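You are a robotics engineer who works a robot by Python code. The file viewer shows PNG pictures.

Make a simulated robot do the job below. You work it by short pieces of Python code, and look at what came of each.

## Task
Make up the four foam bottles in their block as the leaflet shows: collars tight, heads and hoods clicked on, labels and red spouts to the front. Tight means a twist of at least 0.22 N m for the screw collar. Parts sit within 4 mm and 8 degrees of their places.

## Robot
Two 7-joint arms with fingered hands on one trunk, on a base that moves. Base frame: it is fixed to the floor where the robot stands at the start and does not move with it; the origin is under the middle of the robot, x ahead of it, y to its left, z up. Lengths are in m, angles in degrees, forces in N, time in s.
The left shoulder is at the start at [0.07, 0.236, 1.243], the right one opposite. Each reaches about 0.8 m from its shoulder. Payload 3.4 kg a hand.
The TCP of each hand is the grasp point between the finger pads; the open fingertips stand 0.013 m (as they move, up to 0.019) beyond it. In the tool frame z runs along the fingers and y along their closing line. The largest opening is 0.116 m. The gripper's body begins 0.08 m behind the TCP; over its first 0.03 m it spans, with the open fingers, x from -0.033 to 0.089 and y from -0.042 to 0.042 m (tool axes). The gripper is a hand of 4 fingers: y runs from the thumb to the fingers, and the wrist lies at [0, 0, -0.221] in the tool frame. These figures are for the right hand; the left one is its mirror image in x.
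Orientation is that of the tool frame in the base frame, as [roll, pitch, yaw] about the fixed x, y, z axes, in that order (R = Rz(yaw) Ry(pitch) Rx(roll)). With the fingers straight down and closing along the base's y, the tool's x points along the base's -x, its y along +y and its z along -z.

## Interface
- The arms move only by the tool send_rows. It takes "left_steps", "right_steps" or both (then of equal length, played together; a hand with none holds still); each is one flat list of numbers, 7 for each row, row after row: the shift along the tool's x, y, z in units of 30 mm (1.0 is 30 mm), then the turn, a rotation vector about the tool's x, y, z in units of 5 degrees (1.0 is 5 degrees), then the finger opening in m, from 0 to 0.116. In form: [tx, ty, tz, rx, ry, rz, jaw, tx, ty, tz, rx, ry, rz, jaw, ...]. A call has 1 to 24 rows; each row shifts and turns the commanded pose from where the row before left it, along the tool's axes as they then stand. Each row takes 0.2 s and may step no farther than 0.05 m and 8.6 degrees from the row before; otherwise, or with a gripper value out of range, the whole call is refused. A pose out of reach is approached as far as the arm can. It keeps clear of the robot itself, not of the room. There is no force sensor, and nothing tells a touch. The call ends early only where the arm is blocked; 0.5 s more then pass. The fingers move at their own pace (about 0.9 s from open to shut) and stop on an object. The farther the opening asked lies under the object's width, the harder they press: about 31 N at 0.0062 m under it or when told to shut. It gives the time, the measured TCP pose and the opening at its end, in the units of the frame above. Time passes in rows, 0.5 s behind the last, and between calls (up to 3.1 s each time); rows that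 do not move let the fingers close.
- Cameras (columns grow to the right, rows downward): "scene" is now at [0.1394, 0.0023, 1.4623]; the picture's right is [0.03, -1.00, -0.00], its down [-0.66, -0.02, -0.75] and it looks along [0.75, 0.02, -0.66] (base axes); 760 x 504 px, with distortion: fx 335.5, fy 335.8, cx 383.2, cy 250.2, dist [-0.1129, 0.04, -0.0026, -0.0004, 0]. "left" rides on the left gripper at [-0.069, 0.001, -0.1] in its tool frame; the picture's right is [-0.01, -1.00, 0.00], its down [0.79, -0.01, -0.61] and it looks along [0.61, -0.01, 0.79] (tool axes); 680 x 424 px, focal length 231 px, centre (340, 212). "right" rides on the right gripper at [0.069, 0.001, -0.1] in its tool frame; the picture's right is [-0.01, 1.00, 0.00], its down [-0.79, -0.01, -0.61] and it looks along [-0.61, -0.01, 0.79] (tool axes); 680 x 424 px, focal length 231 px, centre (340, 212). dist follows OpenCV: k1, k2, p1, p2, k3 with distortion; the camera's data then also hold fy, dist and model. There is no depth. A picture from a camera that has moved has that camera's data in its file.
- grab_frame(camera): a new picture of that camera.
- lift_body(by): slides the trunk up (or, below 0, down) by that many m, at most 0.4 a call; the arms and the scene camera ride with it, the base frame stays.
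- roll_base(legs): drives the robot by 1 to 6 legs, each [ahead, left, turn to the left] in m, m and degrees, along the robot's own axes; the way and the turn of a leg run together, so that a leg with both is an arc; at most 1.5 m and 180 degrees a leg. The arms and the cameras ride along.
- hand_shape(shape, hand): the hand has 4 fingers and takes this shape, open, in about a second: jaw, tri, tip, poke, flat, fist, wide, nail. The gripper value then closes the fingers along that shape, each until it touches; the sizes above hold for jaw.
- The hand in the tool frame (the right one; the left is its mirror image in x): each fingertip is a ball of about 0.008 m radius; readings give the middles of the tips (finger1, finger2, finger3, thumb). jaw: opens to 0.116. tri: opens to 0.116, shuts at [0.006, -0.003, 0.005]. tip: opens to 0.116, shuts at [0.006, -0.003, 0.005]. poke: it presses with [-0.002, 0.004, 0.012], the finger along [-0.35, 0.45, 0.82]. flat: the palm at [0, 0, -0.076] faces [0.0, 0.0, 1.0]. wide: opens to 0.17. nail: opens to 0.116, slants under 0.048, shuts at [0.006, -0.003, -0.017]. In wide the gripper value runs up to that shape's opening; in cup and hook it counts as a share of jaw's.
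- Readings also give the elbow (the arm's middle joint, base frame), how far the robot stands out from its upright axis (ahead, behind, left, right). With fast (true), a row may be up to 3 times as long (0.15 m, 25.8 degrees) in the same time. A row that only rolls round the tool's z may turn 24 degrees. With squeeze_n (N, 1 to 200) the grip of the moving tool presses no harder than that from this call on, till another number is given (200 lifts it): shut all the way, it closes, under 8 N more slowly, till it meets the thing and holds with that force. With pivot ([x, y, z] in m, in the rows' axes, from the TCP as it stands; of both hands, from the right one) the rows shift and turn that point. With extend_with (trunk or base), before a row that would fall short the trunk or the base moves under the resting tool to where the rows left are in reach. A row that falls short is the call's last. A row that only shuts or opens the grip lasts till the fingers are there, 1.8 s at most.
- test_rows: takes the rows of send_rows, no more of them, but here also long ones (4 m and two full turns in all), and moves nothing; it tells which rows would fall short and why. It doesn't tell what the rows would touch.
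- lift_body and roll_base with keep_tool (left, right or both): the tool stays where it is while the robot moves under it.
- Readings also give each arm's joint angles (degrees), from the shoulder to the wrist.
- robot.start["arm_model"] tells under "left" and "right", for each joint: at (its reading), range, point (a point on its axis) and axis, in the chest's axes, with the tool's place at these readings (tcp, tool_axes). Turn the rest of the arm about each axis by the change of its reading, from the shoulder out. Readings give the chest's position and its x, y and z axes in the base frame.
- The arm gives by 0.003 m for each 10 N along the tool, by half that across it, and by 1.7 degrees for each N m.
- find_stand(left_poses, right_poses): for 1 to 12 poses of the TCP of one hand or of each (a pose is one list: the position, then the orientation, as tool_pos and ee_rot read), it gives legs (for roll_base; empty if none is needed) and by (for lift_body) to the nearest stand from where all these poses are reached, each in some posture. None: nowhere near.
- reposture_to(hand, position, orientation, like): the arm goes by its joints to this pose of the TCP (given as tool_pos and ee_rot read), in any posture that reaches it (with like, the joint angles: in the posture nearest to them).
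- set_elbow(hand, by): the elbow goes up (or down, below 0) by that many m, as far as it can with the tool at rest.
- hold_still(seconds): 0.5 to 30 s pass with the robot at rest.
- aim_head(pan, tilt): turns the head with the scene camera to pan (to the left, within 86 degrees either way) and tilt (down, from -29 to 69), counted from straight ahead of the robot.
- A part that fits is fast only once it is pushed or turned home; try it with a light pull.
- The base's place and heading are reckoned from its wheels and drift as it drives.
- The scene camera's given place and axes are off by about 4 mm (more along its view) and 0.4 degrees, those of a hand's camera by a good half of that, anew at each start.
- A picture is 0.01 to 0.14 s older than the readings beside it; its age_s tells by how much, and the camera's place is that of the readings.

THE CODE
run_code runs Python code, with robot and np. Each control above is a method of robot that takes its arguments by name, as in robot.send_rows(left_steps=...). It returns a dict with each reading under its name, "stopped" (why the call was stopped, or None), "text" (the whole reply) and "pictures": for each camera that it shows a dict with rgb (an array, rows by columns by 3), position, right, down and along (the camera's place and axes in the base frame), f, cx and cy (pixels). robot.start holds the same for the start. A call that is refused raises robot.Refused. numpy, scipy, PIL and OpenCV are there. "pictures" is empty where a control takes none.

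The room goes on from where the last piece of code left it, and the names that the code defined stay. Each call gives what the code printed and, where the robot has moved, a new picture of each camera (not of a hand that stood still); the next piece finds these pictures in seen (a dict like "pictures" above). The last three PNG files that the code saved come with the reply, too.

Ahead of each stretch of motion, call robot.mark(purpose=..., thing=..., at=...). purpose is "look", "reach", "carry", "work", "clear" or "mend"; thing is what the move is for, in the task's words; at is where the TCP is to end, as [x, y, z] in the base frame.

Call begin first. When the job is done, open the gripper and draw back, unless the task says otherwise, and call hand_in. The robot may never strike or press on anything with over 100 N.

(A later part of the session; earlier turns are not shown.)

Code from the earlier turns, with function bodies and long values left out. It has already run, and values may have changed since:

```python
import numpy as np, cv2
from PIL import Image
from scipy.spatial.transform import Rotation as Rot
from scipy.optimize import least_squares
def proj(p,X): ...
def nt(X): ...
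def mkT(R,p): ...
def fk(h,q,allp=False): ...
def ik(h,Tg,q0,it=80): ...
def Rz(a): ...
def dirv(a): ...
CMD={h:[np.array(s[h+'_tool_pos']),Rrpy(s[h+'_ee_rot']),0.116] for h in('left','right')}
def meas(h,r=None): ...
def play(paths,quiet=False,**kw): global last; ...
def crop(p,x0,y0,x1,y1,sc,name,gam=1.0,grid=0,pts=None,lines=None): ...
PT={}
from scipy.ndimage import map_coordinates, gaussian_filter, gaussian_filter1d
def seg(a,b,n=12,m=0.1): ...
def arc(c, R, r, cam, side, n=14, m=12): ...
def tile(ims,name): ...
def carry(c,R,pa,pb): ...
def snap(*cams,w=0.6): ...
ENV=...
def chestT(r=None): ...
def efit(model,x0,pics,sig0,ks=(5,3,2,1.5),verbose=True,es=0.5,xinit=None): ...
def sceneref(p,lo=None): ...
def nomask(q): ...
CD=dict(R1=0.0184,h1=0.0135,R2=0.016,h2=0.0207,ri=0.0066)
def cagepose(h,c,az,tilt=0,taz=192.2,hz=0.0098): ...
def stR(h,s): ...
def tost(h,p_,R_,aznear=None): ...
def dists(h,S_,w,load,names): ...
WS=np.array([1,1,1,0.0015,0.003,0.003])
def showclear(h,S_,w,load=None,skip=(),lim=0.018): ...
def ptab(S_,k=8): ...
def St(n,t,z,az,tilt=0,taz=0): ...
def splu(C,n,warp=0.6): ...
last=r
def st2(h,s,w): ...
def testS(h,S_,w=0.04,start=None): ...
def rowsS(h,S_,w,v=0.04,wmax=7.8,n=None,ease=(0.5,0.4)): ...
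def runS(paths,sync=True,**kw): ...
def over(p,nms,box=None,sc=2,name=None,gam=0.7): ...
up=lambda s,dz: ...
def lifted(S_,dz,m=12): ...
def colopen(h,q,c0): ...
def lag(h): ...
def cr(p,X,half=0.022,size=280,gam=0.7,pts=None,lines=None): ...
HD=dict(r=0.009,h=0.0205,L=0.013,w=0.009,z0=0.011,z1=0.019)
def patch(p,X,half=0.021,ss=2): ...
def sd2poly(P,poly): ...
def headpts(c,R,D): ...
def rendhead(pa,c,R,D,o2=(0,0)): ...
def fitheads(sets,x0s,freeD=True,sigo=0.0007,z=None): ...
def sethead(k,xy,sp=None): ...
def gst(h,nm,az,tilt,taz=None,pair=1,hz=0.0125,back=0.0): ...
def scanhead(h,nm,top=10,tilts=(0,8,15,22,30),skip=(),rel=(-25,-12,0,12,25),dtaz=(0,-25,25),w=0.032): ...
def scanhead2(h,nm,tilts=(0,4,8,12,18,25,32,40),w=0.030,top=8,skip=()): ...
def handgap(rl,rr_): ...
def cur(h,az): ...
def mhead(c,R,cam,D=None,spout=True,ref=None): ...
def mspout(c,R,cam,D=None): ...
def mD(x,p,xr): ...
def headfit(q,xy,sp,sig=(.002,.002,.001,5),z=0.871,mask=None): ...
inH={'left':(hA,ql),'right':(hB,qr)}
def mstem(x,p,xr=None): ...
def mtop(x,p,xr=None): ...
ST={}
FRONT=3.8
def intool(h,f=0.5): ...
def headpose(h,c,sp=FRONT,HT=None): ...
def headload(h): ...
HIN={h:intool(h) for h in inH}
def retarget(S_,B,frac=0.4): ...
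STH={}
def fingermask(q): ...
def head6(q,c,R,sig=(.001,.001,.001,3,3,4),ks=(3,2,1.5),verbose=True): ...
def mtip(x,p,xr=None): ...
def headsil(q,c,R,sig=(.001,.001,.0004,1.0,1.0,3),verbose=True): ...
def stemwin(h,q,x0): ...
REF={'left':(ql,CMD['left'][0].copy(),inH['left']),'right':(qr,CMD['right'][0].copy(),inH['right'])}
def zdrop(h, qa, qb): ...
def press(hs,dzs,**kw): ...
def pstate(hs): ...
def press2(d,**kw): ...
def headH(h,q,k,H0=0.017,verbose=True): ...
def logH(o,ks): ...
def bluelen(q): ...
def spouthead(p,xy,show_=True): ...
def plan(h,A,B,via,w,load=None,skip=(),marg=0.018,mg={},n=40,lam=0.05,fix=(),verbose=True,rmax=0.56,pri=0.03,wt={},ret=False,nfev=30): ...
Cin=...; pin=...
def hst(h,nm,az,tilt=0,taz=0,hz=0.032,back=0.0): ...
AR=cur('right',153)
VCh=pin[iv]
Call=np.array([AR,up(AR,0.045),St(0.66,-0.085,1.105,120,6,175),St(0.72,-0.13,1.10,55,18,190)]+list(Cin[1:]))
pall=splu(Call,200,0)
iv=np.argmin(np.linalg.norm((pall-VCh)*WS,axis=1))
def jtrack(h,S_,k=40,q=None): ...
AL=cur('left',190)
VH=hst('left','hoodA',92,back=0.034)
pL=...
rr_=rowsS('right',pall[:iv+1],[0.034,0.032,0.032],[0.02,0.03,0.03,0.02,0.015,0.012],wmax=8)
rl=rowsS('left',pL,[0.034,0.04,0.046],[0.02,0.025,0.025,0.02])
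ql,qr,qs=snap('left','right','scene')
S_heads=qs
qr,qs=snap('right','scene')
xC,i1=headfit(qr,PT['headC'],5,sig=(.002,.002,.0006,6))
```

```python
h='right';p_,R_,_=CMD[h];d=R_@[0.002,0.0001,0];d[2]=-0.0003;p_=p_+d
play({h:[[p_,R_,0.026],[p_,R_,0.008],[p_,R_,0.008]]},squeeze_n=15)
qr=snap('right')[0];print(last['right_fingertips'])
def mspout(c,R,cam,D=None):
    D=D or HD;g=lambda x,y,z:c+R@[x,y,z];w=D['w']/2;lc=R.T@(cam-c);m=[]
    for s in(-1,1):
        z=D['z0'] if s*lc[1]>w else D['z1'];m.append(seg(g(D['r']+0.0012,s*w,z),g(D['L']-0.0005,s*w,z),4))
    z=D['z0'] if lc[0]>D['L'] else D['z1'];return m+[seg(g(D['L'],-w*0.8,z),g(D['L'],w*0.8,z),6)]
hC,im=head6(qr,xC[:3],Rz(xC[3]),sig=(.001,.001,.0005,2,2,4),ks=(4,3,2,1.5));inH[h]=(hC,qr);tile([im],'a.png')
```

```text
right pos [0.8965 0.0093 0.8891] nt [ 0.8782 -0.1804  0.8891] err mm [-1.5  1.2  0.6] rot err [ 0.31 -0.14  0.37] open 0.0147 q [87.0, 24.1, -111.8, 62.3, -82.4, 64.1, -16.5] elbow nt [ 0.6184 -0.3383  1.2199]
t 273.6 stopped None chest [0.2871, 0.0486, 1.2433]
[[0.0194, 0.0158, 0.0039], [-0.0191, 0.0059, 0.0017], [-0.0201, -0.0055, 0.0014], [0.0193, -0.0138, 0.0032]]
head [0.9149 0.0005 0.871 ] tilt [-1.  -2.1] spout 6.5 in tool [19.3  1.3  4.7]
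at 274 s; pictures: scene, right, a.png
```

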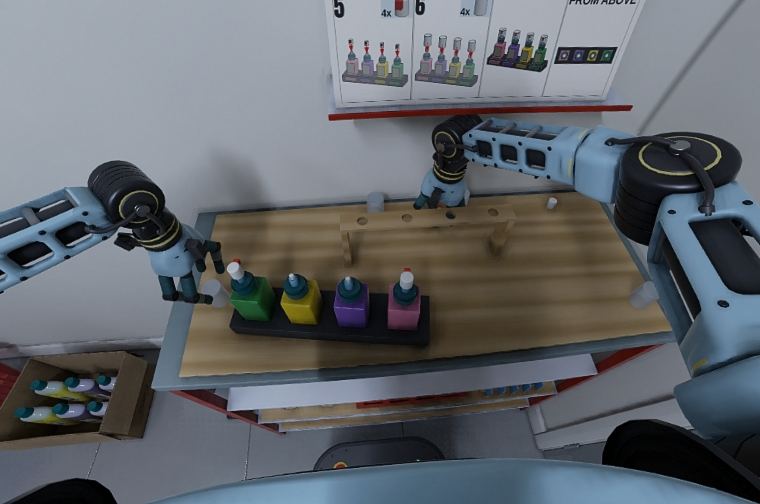

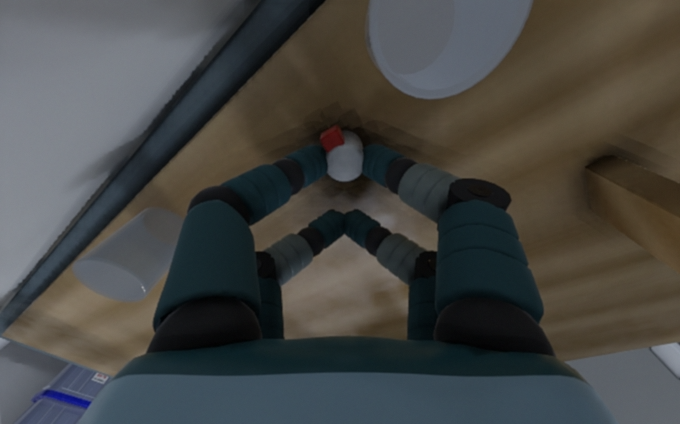

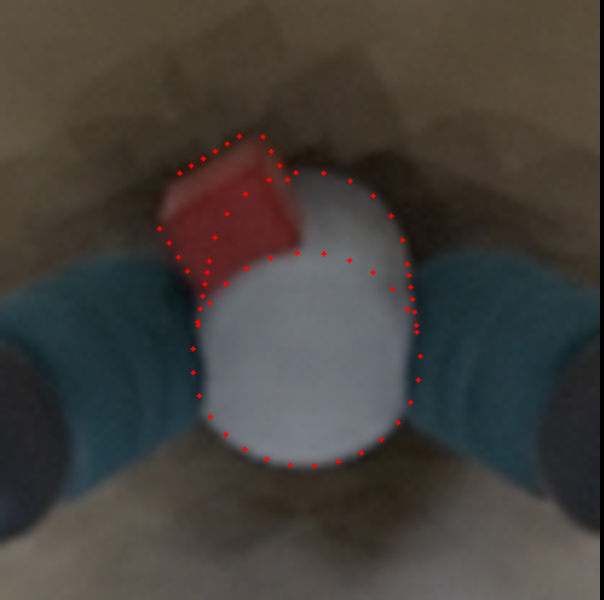

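```python
ENV.pop('headC',None);HIN['right']=intool('right',0.6)
qs2=sceneref(S_heads)
for k in(2,3): ST[k]=efit(mtop,ST[k],[nomask(qs2)],[.003,.003,.0004],ks=(3,2,1.5))
AR=cur('right',-24);p_,R_=headpose('right',ST[2]+[0.002,0.0005,0]+0.037*dirv(-27)+[0,0,0.011]);BR=tost('right',p_,R_,-27);print(nt(BR[:3]),BR[3:])
via=[up(AR,0.008),St(0.893,-0.178,0.915,-26,20,222),St(0.91,-0.165,0.955,-15,38,220),St(0.895,-0.15,1.0,-5,48,205),St(0.82,-0.10,1.055,-10,40,200),St(0.74,0.0,1.085,-22,15,205),up(BR,0.015)]
pout,Cout=plan('right',AR,BR,via,0.014,headload('right'),marg=0.015,mg={'table':0.005},lam=0.008,pri=0.015,n=60,ret=True,nfev=40,fix=(1,));ptab(pout,14);testS('right',pout,0.008);Q=jtrack('right',pout)
rr_=rowsS('right',lifted(pout,0.003),0.008,[0.01,0.013,0.018,0.03,0.035,0.035,0.02],wmax=8);print(len(rr_));handgap([list(CMD['left'])],rr_[-8:])
```

```text
cam corr scene [-0.1 -0.3  2.1] [ 0.02 -0.02 -0.03]
fit [0.6366 0.2286 1.0288] 
 sd [0.0003 0.0002 0.0004] n 52 med res px 0.23
fit [0.6418 0.1454 1.0289] 
 sd [0.0003 0.0002 0.0004] n 50 med res px 0.35
[0.6867 0.0786 1.0574] [-26.5356  -2.7592  -1.1615]
right clear: table/load -1@0, table/tip 2@0, ledge/forearm 7@0, wall/camera 9@0, rack/palm 12@0, table/finger 12@4, wall/finger 13@11, ledge/camera 14@44, ledge/wrist 14@18, hoodC/finger 15@9, rack/finger 15@42, wall/load 15@23, rack/backbox 15@0, wall/tip 15@20, P2/tip 17@99 | reach max 0.529
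   nt [ 0.879 -0.182  0.889] az -24 tilt 4.0 taz -144
   nt [ 0.9   -0.176  0.897] az -33 tilt 15.7 taz -140
   nt [ 0.909 -0.165  0.921] az -30 tilt 27.6 taz -129
   nt [ 0.912 -0.154  0.953] az -23 tilt 40.0 taz -125
   nt [ 0.907 -0.148  0.985] az -15 tilt 50.1 taz -129
   nt [ 0.889 -0.147  1.014] az -7 tilt 57.9 taz -138
   nt [ 0.864 -0.142  1.036] az -4 tilt 61.9 taz -148
   nt [ 0.83  -0.118  1.052] az -9 tilt 57.9 taz -154
   nt [ 0.804 -0.089  1.059] az -14 tilt 49.6 taz -156
   nt [ 0.779 -0.057  1.063] az -18 tilt 39.4 taz -157
   nt [ 0.757 -0.026  1.065] az -21 tilt 29.8 taz -157
   nt [0.734 0.008 1.064] az -24 tilt 19.5 taz -157
   nt [0.712 0.04  1.061] az -25 tilt 10.8 taz -157
   nt [0.687 0.079 1.057] az -27 tilt 3.0 taz -157
right every row is in reach
right fingertips at the last pose, as now bent (base frame): [[0.663, 0.2, 1.053], [0.633, 0.225, 1.055], [0.638, 0.234, 1.056], [0.676, 0.226, 1.055]]
right q min [  48.   -2. -112.   60. -163.   21.  -18.] max [ 88.  57. -62. 127. -82. 107.  34.] end [  78.   -2.  -72.   88. -107.  107.   34.] elbow t [-0.464 -0.212] z min 1.128 err 0.0023
25
hand gap mm [231 206 181 154 128 106  88  82]
at 274 s; pictures: scene
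```

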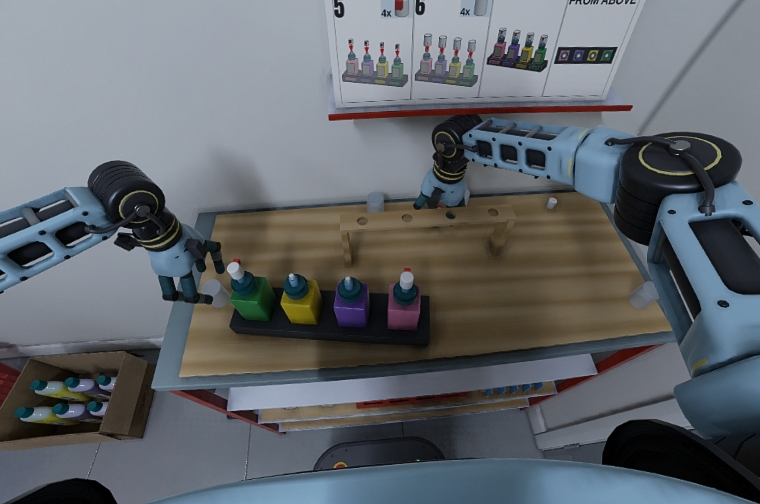

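```python
pout,Cout=plan('right',AR,BR,via,0.014,headload('right'),marg=0.0125,mg={'table':0.005,'H4':0.02,'P3':0.02,'P2':0.016},lam=0.02,pri=0.03,n=60,ret=True,nfev=40,fix=(1,));ptab(pout,10);testS('right',pout,0.008);Q=jtrack('right',pout)
dd,tag,L=dists('right',pout[8:],0.014,headload('right'),['rack','wall','ledge','hoodC','hoodB']);mn=min(v.min() for v in dd.values());print(mn)
if mn>0.009:
    robot.mark(purpose='carry',thing='head for the yellow bottle',at=[float(v) for v in BR[:3]])
    play({'right':rowsS('right',lifted(pout,0.003),0.008,[0.01,0.012,0.015,0.02,0.03,0.035,0.02],wmax=6.5)})
    qr,qs=snap('right','scene');ct,Rt=HIN['right'];hh,im=head6(qr,qr['tcp'][0]+qr['tcp'][1]@ct,qr['tcp'][1]@Rt,sig=(.0007,.0007,.0004,2,2,3));inH['right']=(hh,qr)
    tile([im,crop(qr,310,160,375,225,9,None,0.7,pts=np.vstack([a for a,b in mtip(np.r_[ST[2]+[0.002,0.0005,0],0,0],qr)]))],'a.png')
```

```text
right clear: table/load -1@0, table/tip 2@0, ledge/forearm 7@0, wall/camera 9@0, ledge/wrist 11@24, rack/palm 12@0, rack/finger 12@42, ledge/camera 12@50, wall/tip 12@22, hoodC/finger 12@12, wall/load 12@22, table/finger 13@4, rack/tip 13@54, wall/finger 13@20, rack/backbox 15@0, P2/tip 17@99 | reach max 0.529
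   nt [ 0.879 -0.182  0.889] az -24 tilt 4.0 taz -144
   nt [ 0.903 -0.174  0.904] az -29 tilt 19.3 taz -137
   nt [ 0.915 -0.159  0.939] az -26 tilt 35.1 taz -136
   nt [ 0.905 -0.14   0.982] az -19 tilt 45.1 taz -141
   nt [ 0.873 -0.115  1.022] az -15 tilt 49.9 taz -147
   nt [ 0.832 -0.079  1.032] az -19 tilt 43.5 taz -148
   nt [ 0.792 -0.04   1.039] az -22 tilt 34.0 taz -149
   nt [ 0.756 -0.003  1.046] az -24 tilt 24.5 taz -150
   nt [0.72  0.037 1.052] az -26 tilt 13.9 taz -151
   nt [0.687 0.079 1.057] az -27 tilt 3.0 taz -157
right every row is in reach
right fingertips at the last pose, as now bent (base frame): [[0.663, 0.199, 1.053], [0.633, 0.224, 1.055], [0.638, 0.234, 1.056], [0.676, 0.225, 1.055]]
right q min [  86.    1. -112.   60. -142.   31.  -18.] max [100.  47. -92. 116. -82.  88.  37.] end [ 98.   1. -92.  88. -84.  88.  35.] elbow t [-0.43  -0.225] z min 1.217 err 0.0002
0.011410581079555206
right pos [0.6542 0.2215 1.0567] nt [0.6862 0.0782 1.0567] err mm [-0.4 -0.4 -0.7] rot err [-0.13  0.12  0.17] open 0.0137 q [98.5, 1.1, -91.7, 88.7, -84.4, 88.0, 36.1] elbow nt [ 0.6296 -0.2266  1.2835]
t 280.0 stopped None chest [0.2862, 0.0479, 1.2414]
head [0.6712 0.2123 1.0394] tilt [-1.5 -0.3] spout 2.7 in tool [19.2  1.2  4.9]
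at 280 s; pictures: scene, right, a.png
```

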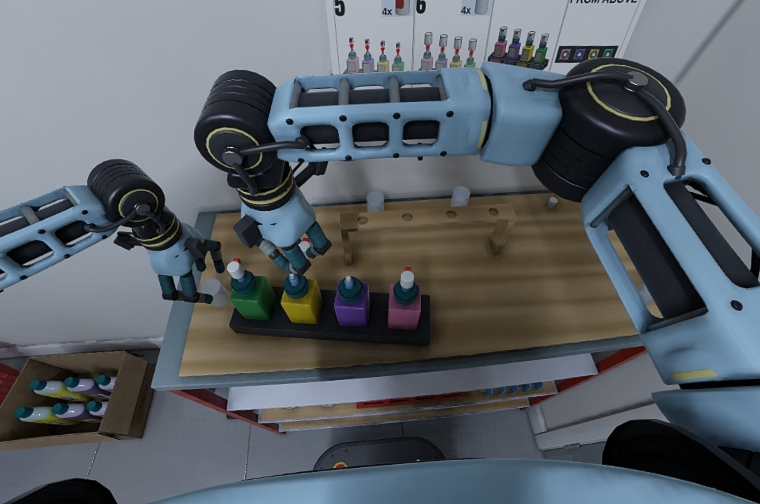

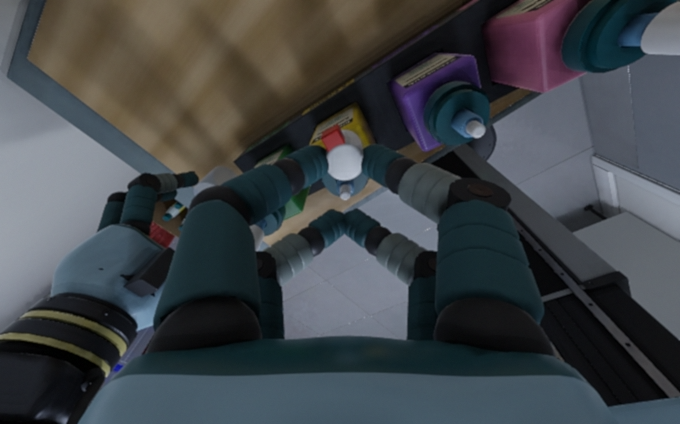

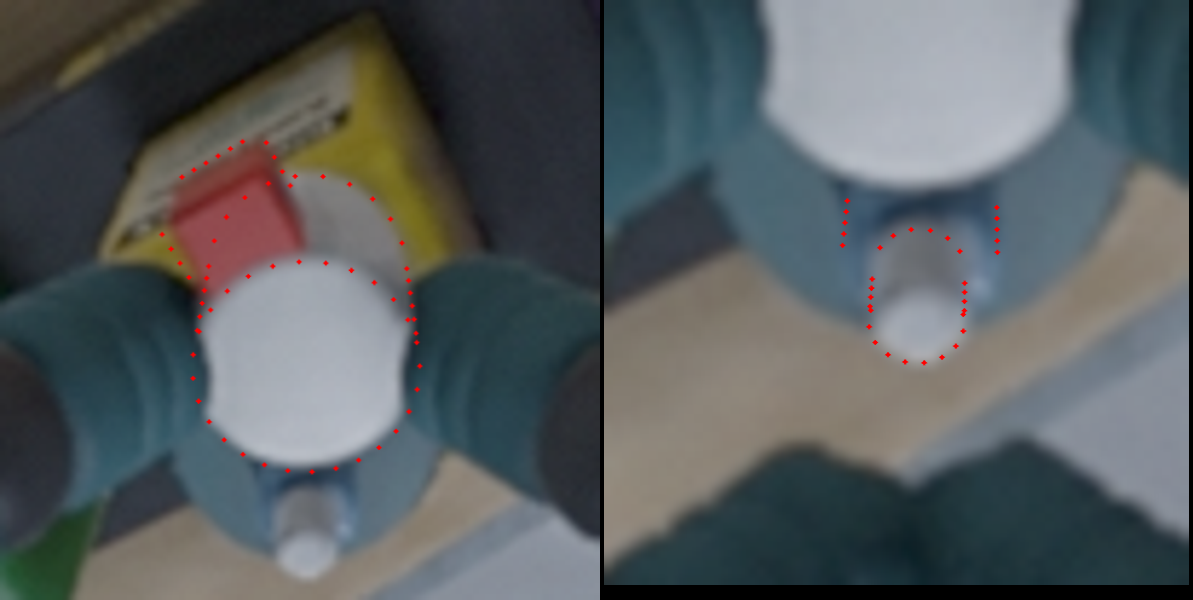

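```python
xs=efit(mtip,np.r_[ST[2]+[0.002,0.0005,0],0,0],[nomask(qr)],[.002,.002,.0002,1,1],ks=(3,2,1.5));STH['right']=xs
(c,R),_=inH['right']
# shift the scene camera so that it agrees with the hand camera on the stem
x2=efit(mtop,xs[:3],[nomask(qs)],[.003,.003,.0001],ks=(3,2,1.5));qs3=dict(qs);qs3['position']=qs['position']+(xs[:3]-x2)
tile([cr(qs3,c+[0,0,-0.002],half=0.03,size=700,pts=np.vstack([a for a,b in mhead(c,R,qs3['position'])+mtop(xs,qs3)])),cr(qs3,c+[0,0,-0.002],half=0.03,size=700)],'a.png')
```

```text
fit [ 0.6389  0.2288  1.0288  0.3217 -0.5346] 
 sd [0.0002 0.0001 0.0002 0.7299 0.9245] n 34 med res px 0.25
fit [0.6357 0.2288 1.0288] 
 sd [0.0002 0.0002 0.0001] n 53 med res px 0.33
at 280 s; pictures: a.png
```

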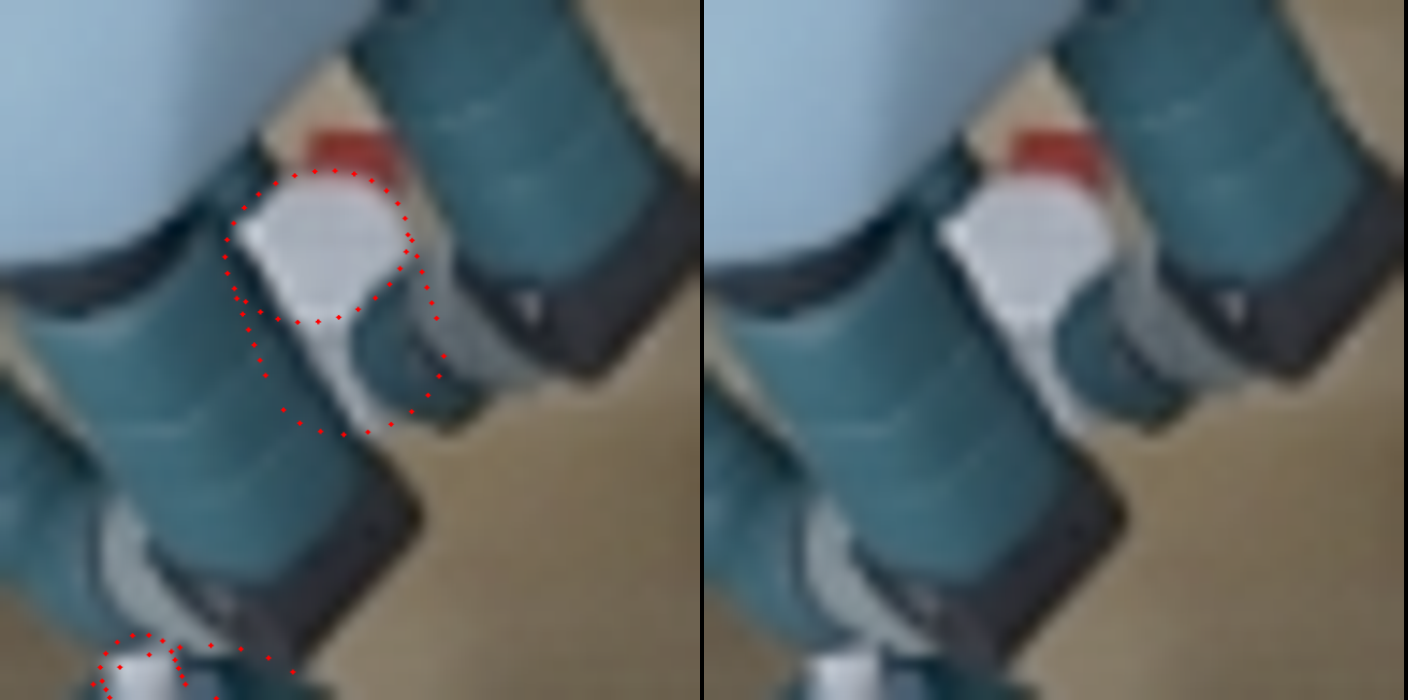

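```python
def hover(h,az,gap=0.003,extra=np.zeros(3),spfix=True):
    (c,R),q=inH[h];sp=np.degrees(np.arctan2(R[1,0],R[0,0]));A=cur(h,az);Q=Rz(FRONT-sp) if spfix else np.eye(3)
    tgt=STH[h][:3]+[0,0,gap]+extra;p_=tgt+Q@(q['tcp'][0]-c)+(CMD[h][0]-q['tcp'][0]);B=tost(h,p_,Q@CMD[h][1],az);d=B-A;print('move',np.round(d[:3]*1000,1),'turn %.1f'%d[3])
    S_=splu(np.array([A,A+np.r_[d[:2]*0.5,0.001,d[3:]*0.5],B+np.r_[0,0,0.006,0,0,0],B]),40,0);showclear(h,S_,0.014,headload(h),lim=0.012);runS({h:(S_,0.008,[0.016,0.016,0.006])})
def colnear(h,q,x0):
    md=lambda x,p,xr:[arc(np.r_[x,1.0065],np.eye(3),CD['R2'],p['position'],1,14,25),arc(np.r_[x,1.0065-CD['h2']],np.eye(3),CD['R1'],p['position'],1,16,20)]
    x=efit(md,x0[:2],[nomask(q)],[.002,.002],ks=(3,2,1.5),verbose=False);return x,np.vstack([a for a,b in md(x,q,0)])
hover('right',-27)
qr,qs=snap('right','scene');hh,im=head6(qr,*carry(*inH['right'][0],inH['right'][1],qr),sig=(.0004,.0004,.0003,1,1,2));inH['right']=(hh,qr)
x,pts=colnear('right',qr,xs);print('collar',x,'stem',xs[:2],'head',hh[0])
tile([crop(qr,300,100,390,200,7,None,0.7,pts=np.vstack([pts]+[a for a,b in mhead(*hh,qr['position'])])),cr(qs,xs[:3],half=0.035,size=700)],'a.png')
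REF['right']=(qr,CMD['right'][0].copy(),inH['right'])
```

```text
move [-32.5  16.1  -7.5] turn 1.1
right clear: P2/load 5@97, P2/tip 11@97 | reach max 0.457
right pos [0.6196 0.2372 1.0501] nt [0.6557 0.1009 1.0501] err mm [-2.5 -0.8  0.2] rot err [0.22 0.17 0.12] open 0.0137 q [98.2, -2.7, -91.8, 90.0, -84.9, 87.0, 40.3] elbow nt [ 0.6273 -0.2097  1.2803]
t 281.8 stopped None chest [0.2861, 0.0482, 1.2414]
head [0.6391 0.2287 1.0318] tilt [-2.5 -0.5] spout 3.0 in tool [19.5  1.1  5.3]
collar [0.6394 0.229 ] stem [0.6389 0.2288] head [0.6391 0.2287 1.0318]
at 282 s; pictures: scene, right, a.png
```

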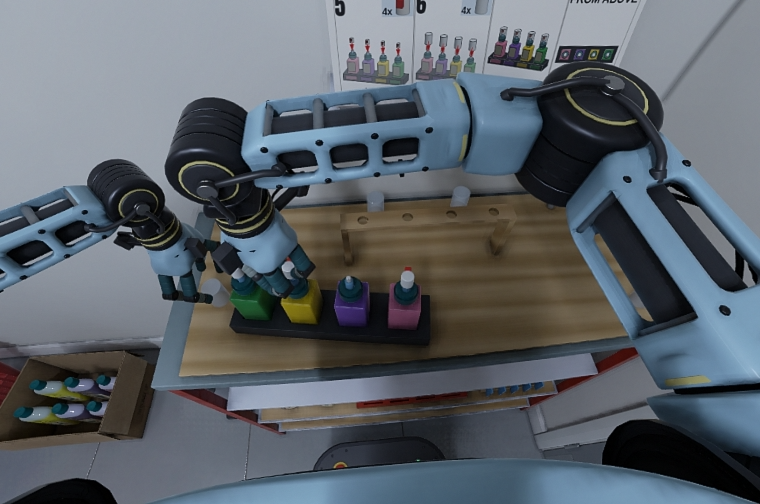

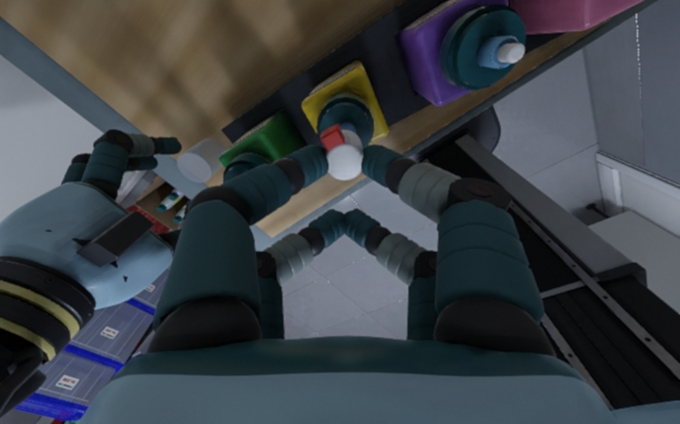

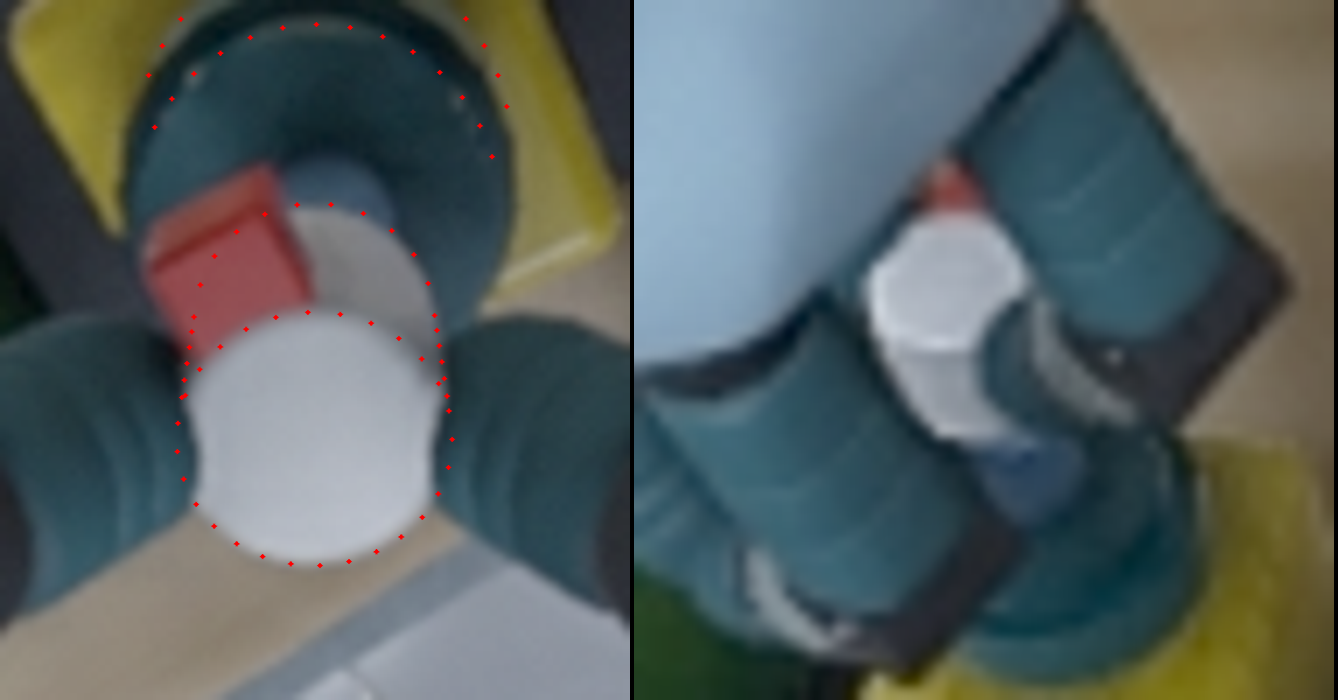

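```python
def pstate(hs):
    ims=[];out={}
    for h in hs:
        q0,p0,(hh0,_)=REF[h];q=zdrop(h,q0,snap(h)[0]);cmd=(CMD[h][0]-p0)*1000;act=(q['tcp'][0]-q0['tcp'][0])*1000
        print(h,'cmd dz %.1f'%cmd[2],'seen',np.round(act,1),'reading err',np.round((meas(h)[0]-CMD[h][0])*1000,1),'force ~%.0f N'%((act[2]-cmd[2])/0.3))
        hh,im=head6(q,*carry(*inH[h][0],inH[h][1],q),sig=(.0004,.0004,.002,1.5,1.5,2));inH[h]=(hh,q);ims.append(crop(q,300,100,390,200,7,None,0.7));out[h]=q
        ims.append(cr(snap('scene')[0],STH[h][:3]-[0,0,0.004],half=0.035,size=700))
    tile(ims,'a.png');return out
robot.mark(purpose='work',thing='press the head onto the yellow pump stem',at=[float(v) for v in CMD['right'][0]-[0,0,0.012]])
o=press2({'right':[0.002,0.002,0.002,0.002]})
```

```text
right cmd dz -8.0 seen [-0.2 -0.4 -5.7] reading err [-2.2 -0.8  2.8] force ~8 N
head [0.6391 0.2283 1.025 ] tilt [-4.9  0.6] spout 2.4 in tool [19.   1.   6.5]
at 283 s; pictures: scene, right, a.png
```

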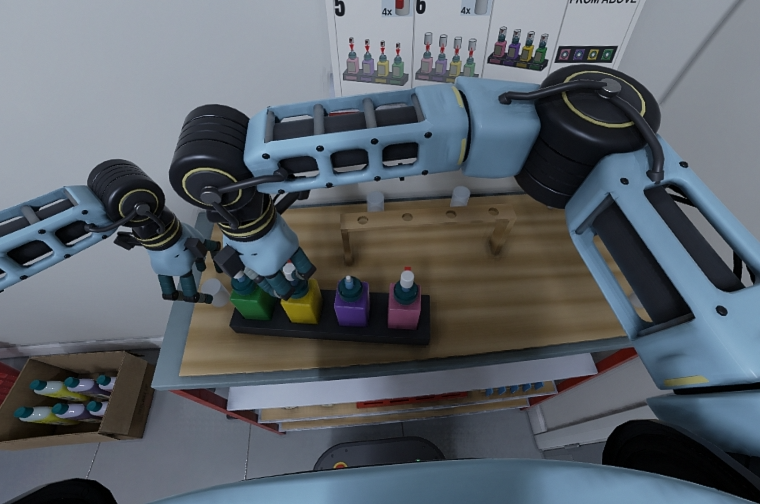

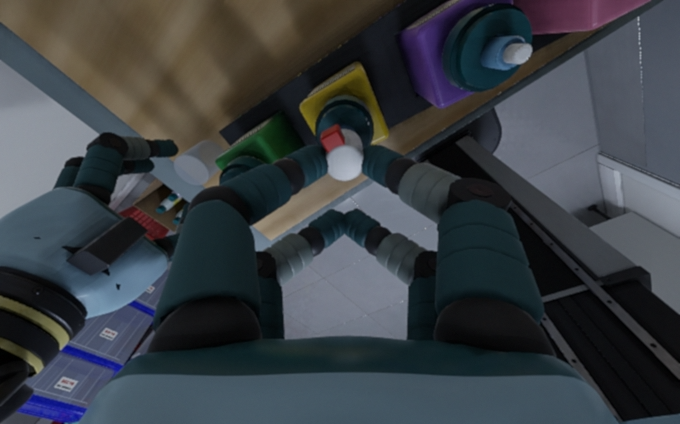

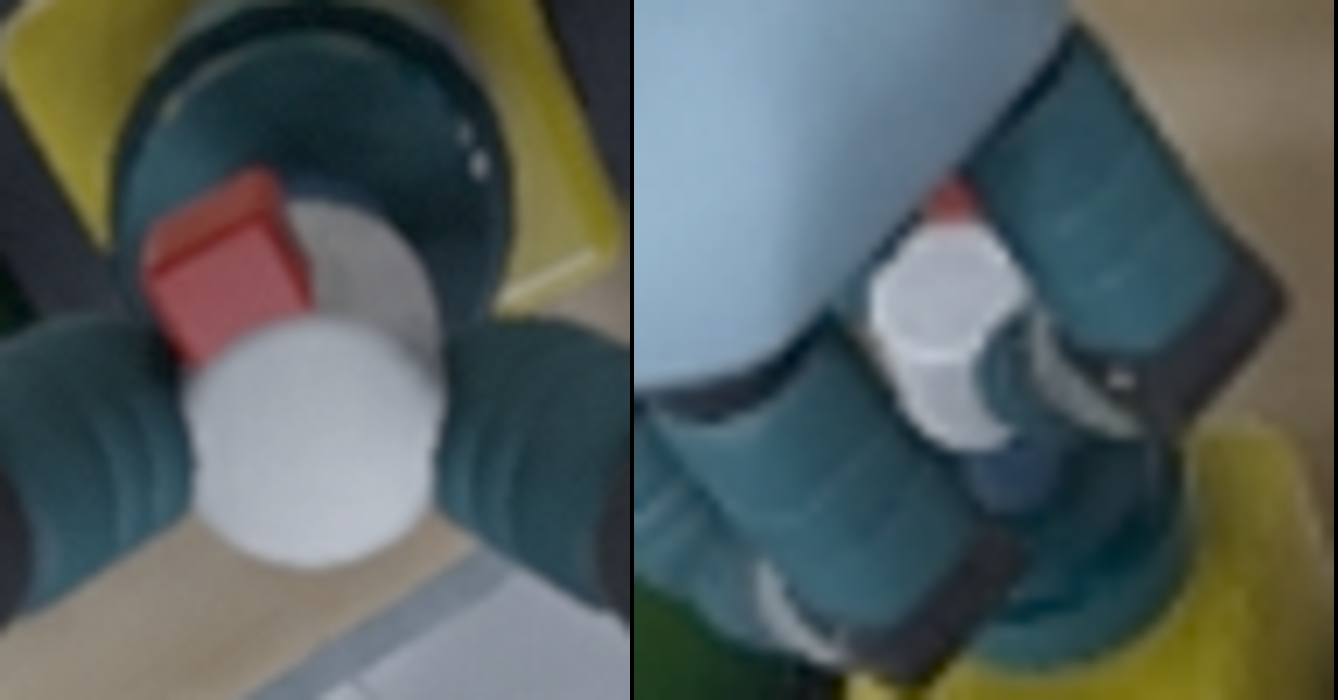

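```python
o=press2({'right':[0.0017,0.0017,0.0016]},squeeze_n=24)
```

```text
right cmd dz -13.0 seen [ -0.1  -0.6 -10.1] reading err [-2.3 -0.4  2.4] force ~10 N
head [0.6394 0.2281 1.0213] tilt [-5.6  1. ] spout 2.2 in tool [19.   1.1  6. ]
at 284 s; pictures: scene, right, a.png
```

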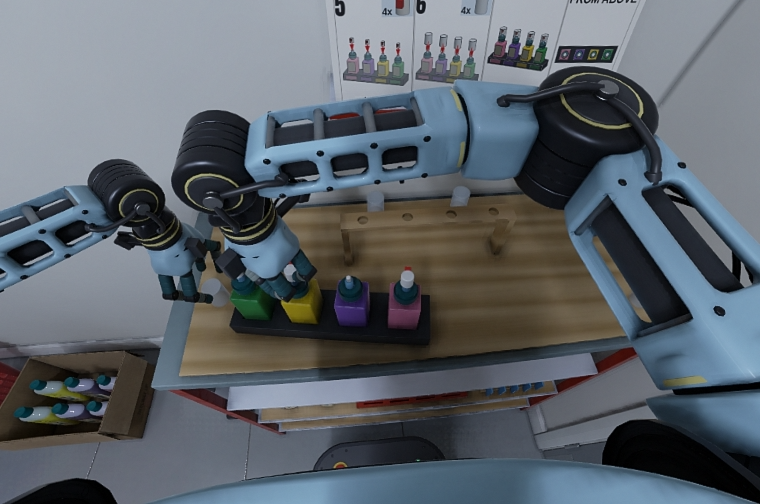

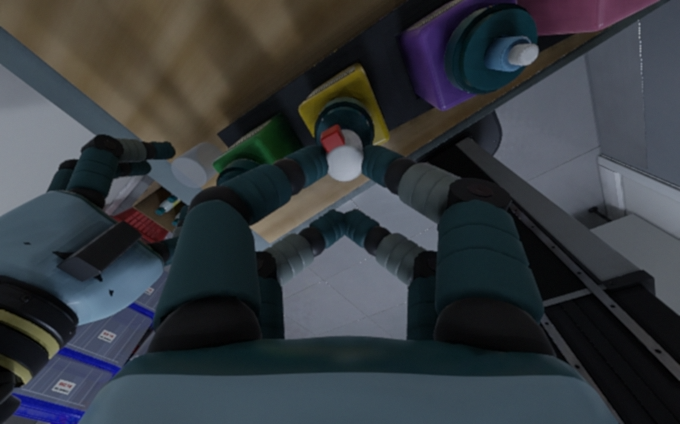

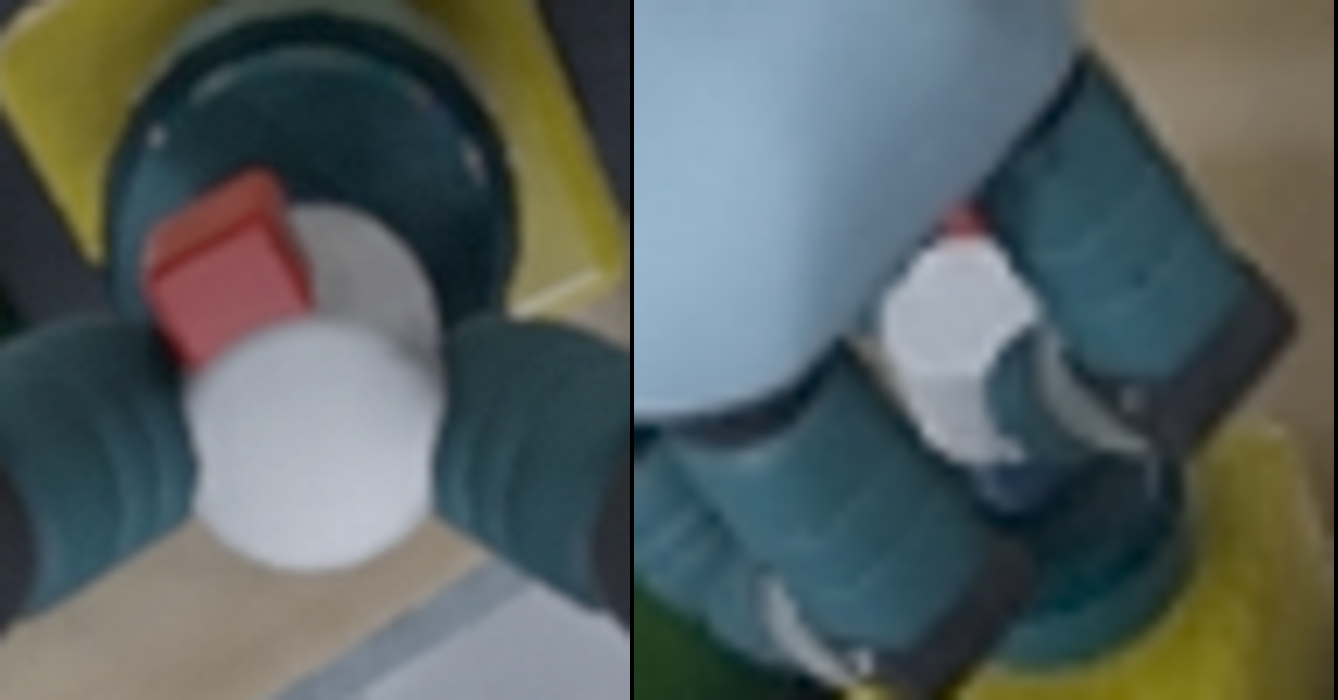

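```python
o=press2({'right':[0.0017,0.0017,0.0016]},squeeze_n=30);q1=o['right']
o=press2({'right':[0.002,0.002]})
```

```text
right cmd dz -18.0 seen [ -0.2  -0.3 -12.5] reading err [-2.9 -2.3  5.7] force ~18 N
head [0.6392 0.2283 1.0192] tilt [-5.6  0.9] spout 2.2 in tool [19.   1.1  5.7]
right cmd dz -22.0 seen [ -0.1  -0.4 -13.8] reading err [-2.8 -0.3  8. ] force ~27 N
head [0.6396 0.2282 1.0191] tilt [-5.8  1.8] spout 2.0 in tool [19.2  0.8  4.7]
at 286 s; pictures: scene, right, a.png
```

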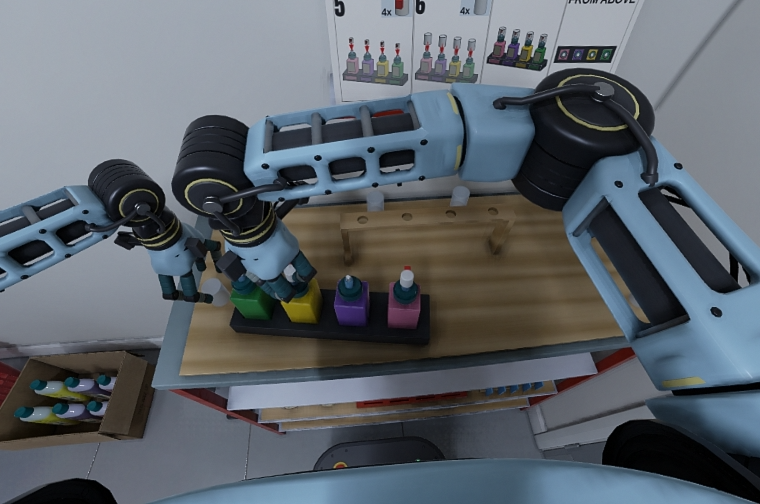

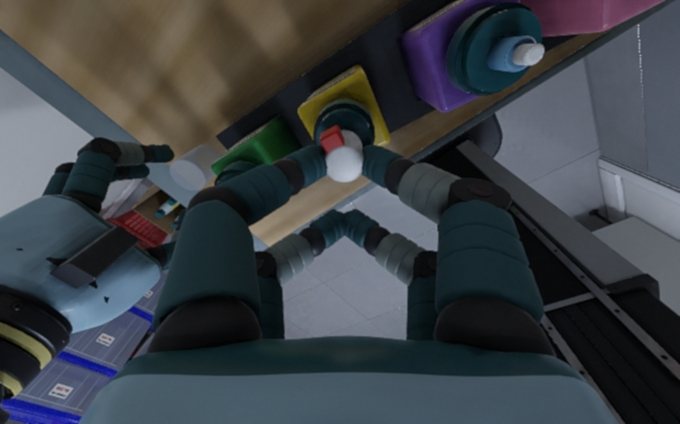

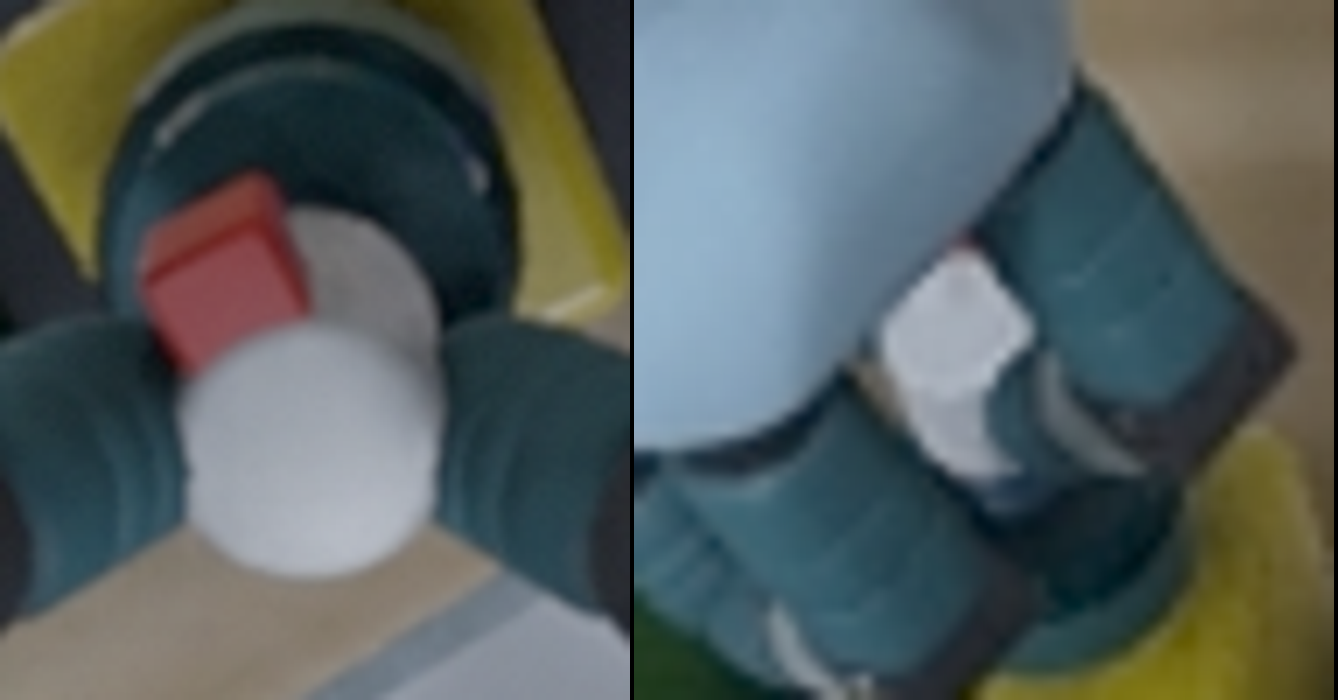

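```python
robot.mark(purpose='work',thing='head on the yellow bottle (light pull to check the click)',at=[float(x) for x in CMD['right'][0]+[0,0,0.014]])
o=press2({'right':[-0.005,-0.005,-0.004]})
x,im=headH('right',o['right'],2)
Image.fromarray(im).save('b.png')
```

```text
right cmd dz -8.0 seen [-0.2 -0.1 -8.6] reading err [-2.2  0.1 -0.8] force ~-2 N
head [0.6394 0.2284 1.0227] tilt [-5.3  1.4] spout 1.9 in tool [19.3  1.   6. ]
    right head bottom above collar top 18.2 mm collar top z 1.0072
at 287 s; pictures: scene, right, a.png, b.png
```

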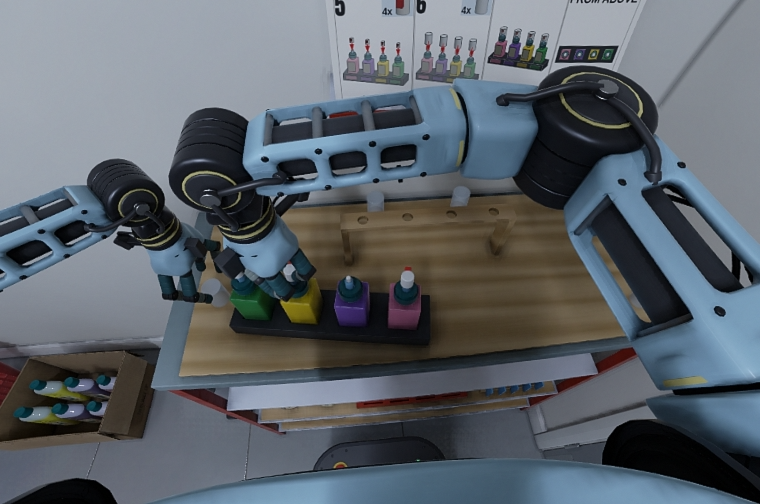

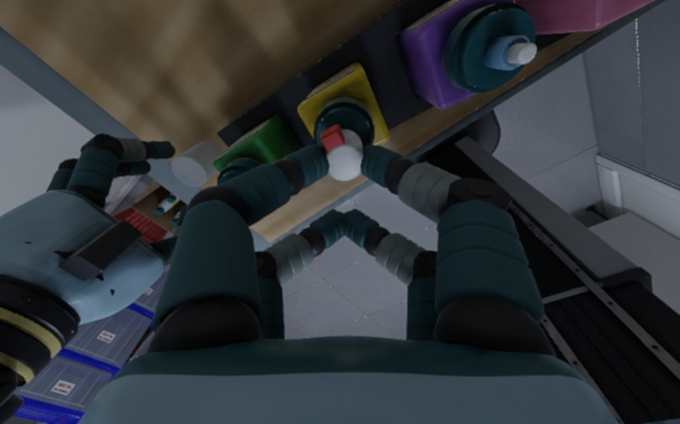

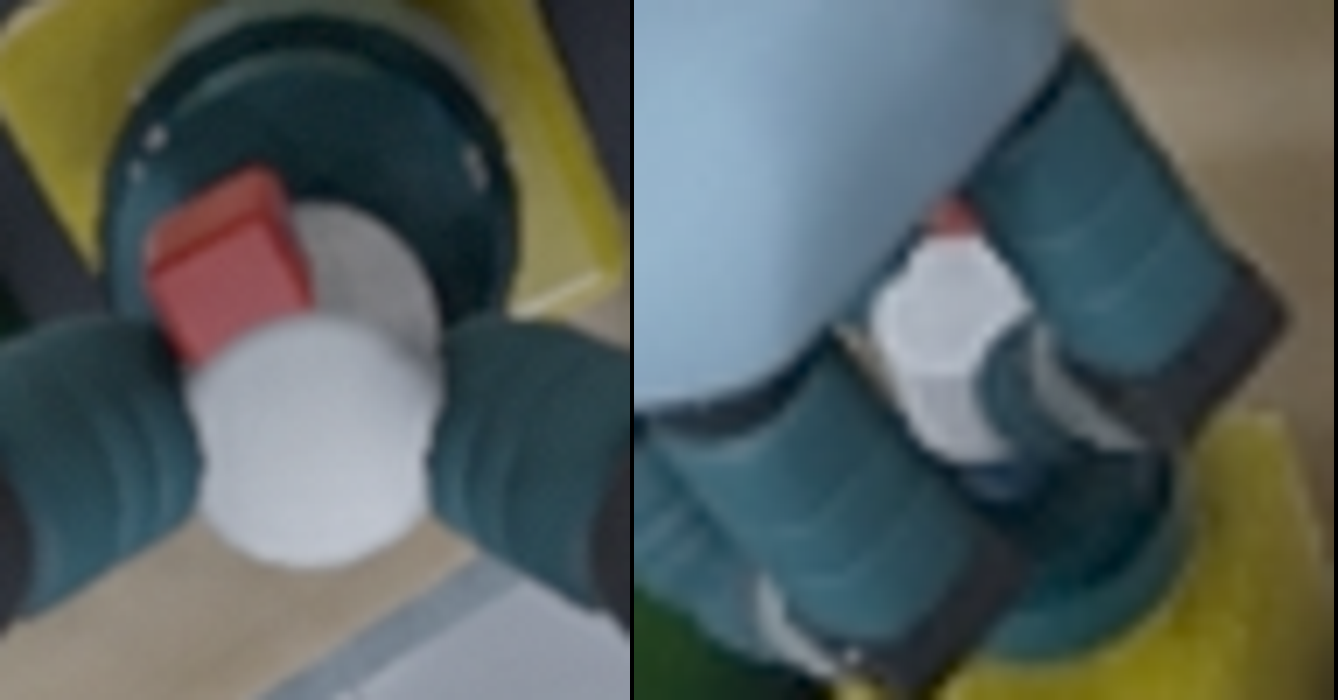

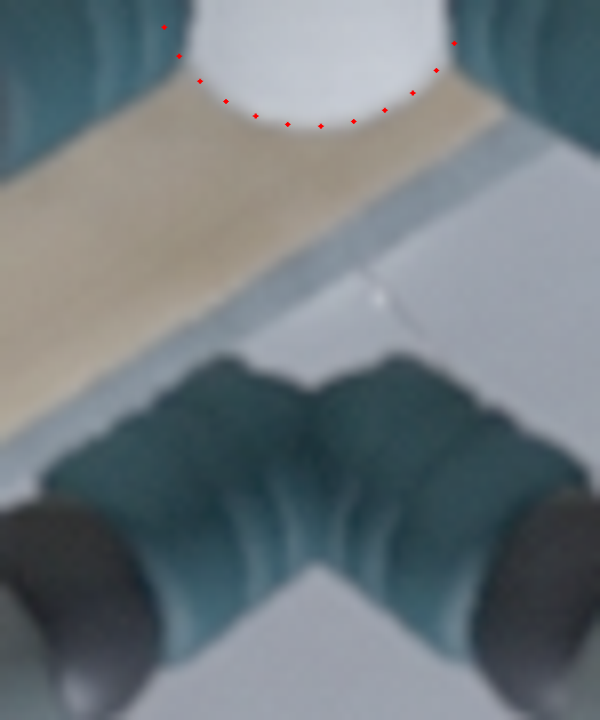

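```python
q0=REF['right'][0];q=o['right']
def mcol(x,p,xr=None):
    c=x[:3];R=Rot.from_rotvec(np.radians([x[3],x[4],0])).as_matrix();z=R[:,2];cam=p['position']
    return [arc(c,R,CD['R2'],cam,1,16,10),arc(c-z*CD['h2'],R,CD['R1'],cam,1,18,5),arc(c-z*0.021,R,CD['R1'],cam,1,12,35)]
print(CD)
ims=[]
for p in(q0,q):
    x=efit(mcol,[0.639,0.2288,1.0075,0,0],[nomask(p)],[.003,.003,.004,1,1],ks=(4,3,2,1.5))
    ims.append(cr(p,x[:3],half=0.035,size=650,pts=np.vstack([a for a,b in mcol(x,p)])))
tile(ims,'a.png')
```

```text
{'R1': 0.0184, 'h1': 0.0135, 'R2': 0.016, 'h2': 0.0207, 'ri': 0.0066}
fit [0.6398 0.2291 1.0187 1.3149 2.8023] 
 sd [0.0003 0.0003 0.0013 0.832  0.732 ] n 49 med res px 0.18
fit [0.6395 0.2293 1.0085 0.7811 1.5441] 
 sd [0.0002 0.0002 0.0016 0.4255 0.3564] n 43 med res px 0.18
at 287 s; pictures: a.png
```

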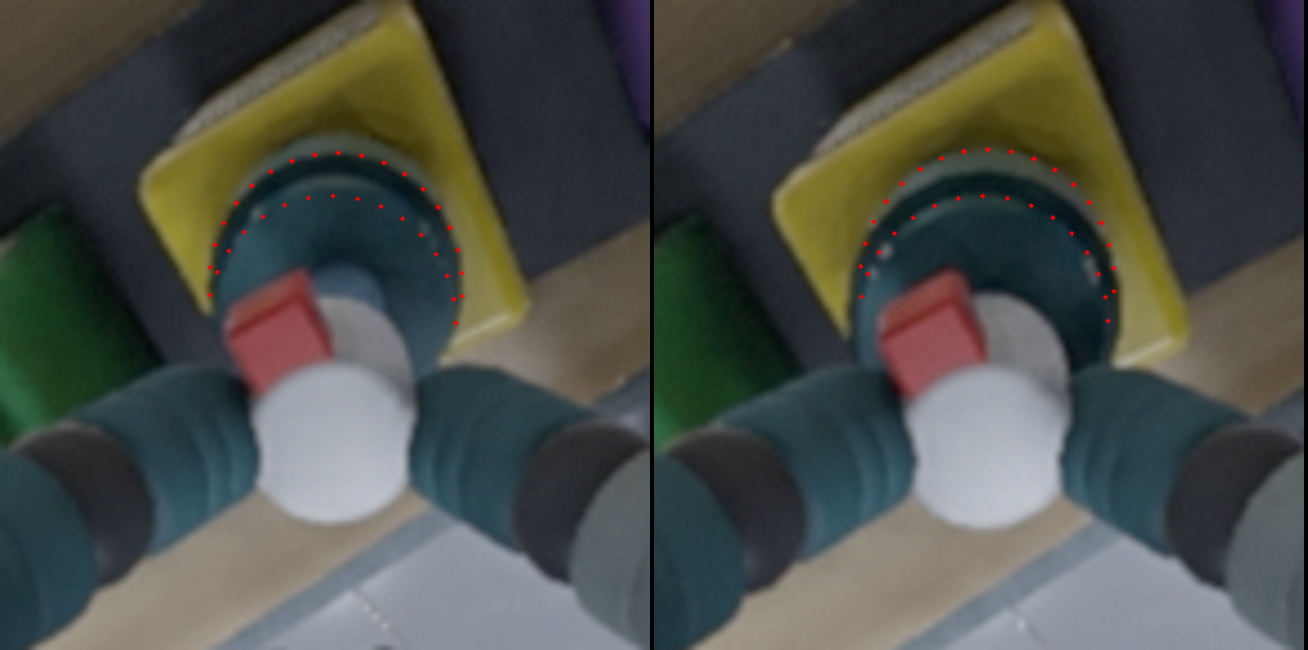

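```python
def rise(q0,q,cxy,z=0.976,rr=(0.02,0.036),dzs=np.arange(-0.003,0.0091,0.0005)):
    # ortho-rectify the shoulder ring at height z (+dz) and compare
    g=np.arange(-0.036,0.0361,0.0005);Xg,Yg=np.meshgrid(g,g);Rb=Rz(FRONT)
    P=np.c_[Xg.ravel(),Yg.ravel(),0*Xg.ravel()]@Rb.T+[cxy[0],cxy[1],z]
    def samp(p,d): uv=proj(p,P+d);return np.stack([map_coordinates(p['rgb'][...,c].astype(float),[uv[:,1],uv[:,0]],order=1) for c in range(3)],-1).reshape(len(g),len(g),3)
    return samp,g
samp,g=rise(q0,q,(0.639,0.229))
yel=lambda a:cv2.GaussianBlur(np.clip((a[...,1]-a[...,2]-8)/25,0,1),(0,0),1.0)
A=samp(q0,np.zeros(3));Xg,Yg=np.meshgrid(g,g);M=(np.maximum(abs(Xg),abs(Yg))>0.021)&(np.maximum(abs(Xg),abs(Yg))<0.03)&(Xg>-0.018)
o_=least_squares(lambda d:(yel(samp(q,d*0.001))-yel(A))[M],np.array([0,0,1.]),diff_step=None,x_scale=1,loss='soft_l1',f_scale=0.2,jac='3-point')
print(o_.x,o_.cost)
for dz in(0,1,2,3,4,5,6): print(dz,least_squares(lambda d:(yel(samp(q,np.r_[d,dz]*0.001))-yel(A))[M],np.array([0.1,0.1]),loss='soft_l1',f_scale=0.2).cost)
tile([cv2.resize((255*(x/255)**0.7).astype(np.uint8),(580,580)) for x in(A,samp(q,o_.x*0.001))],'a.png')
```

```text
[0.0508 0.211  2.8194] 3.011807367775617
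0 10.46326117083805
1 6.467219414620749
2 3.8200935361055777
3 3.0500121131036364
4 4.375454659644962
5 7.253904062206369
6 10.828395821509309
at 287 s; pictures: a.png
```

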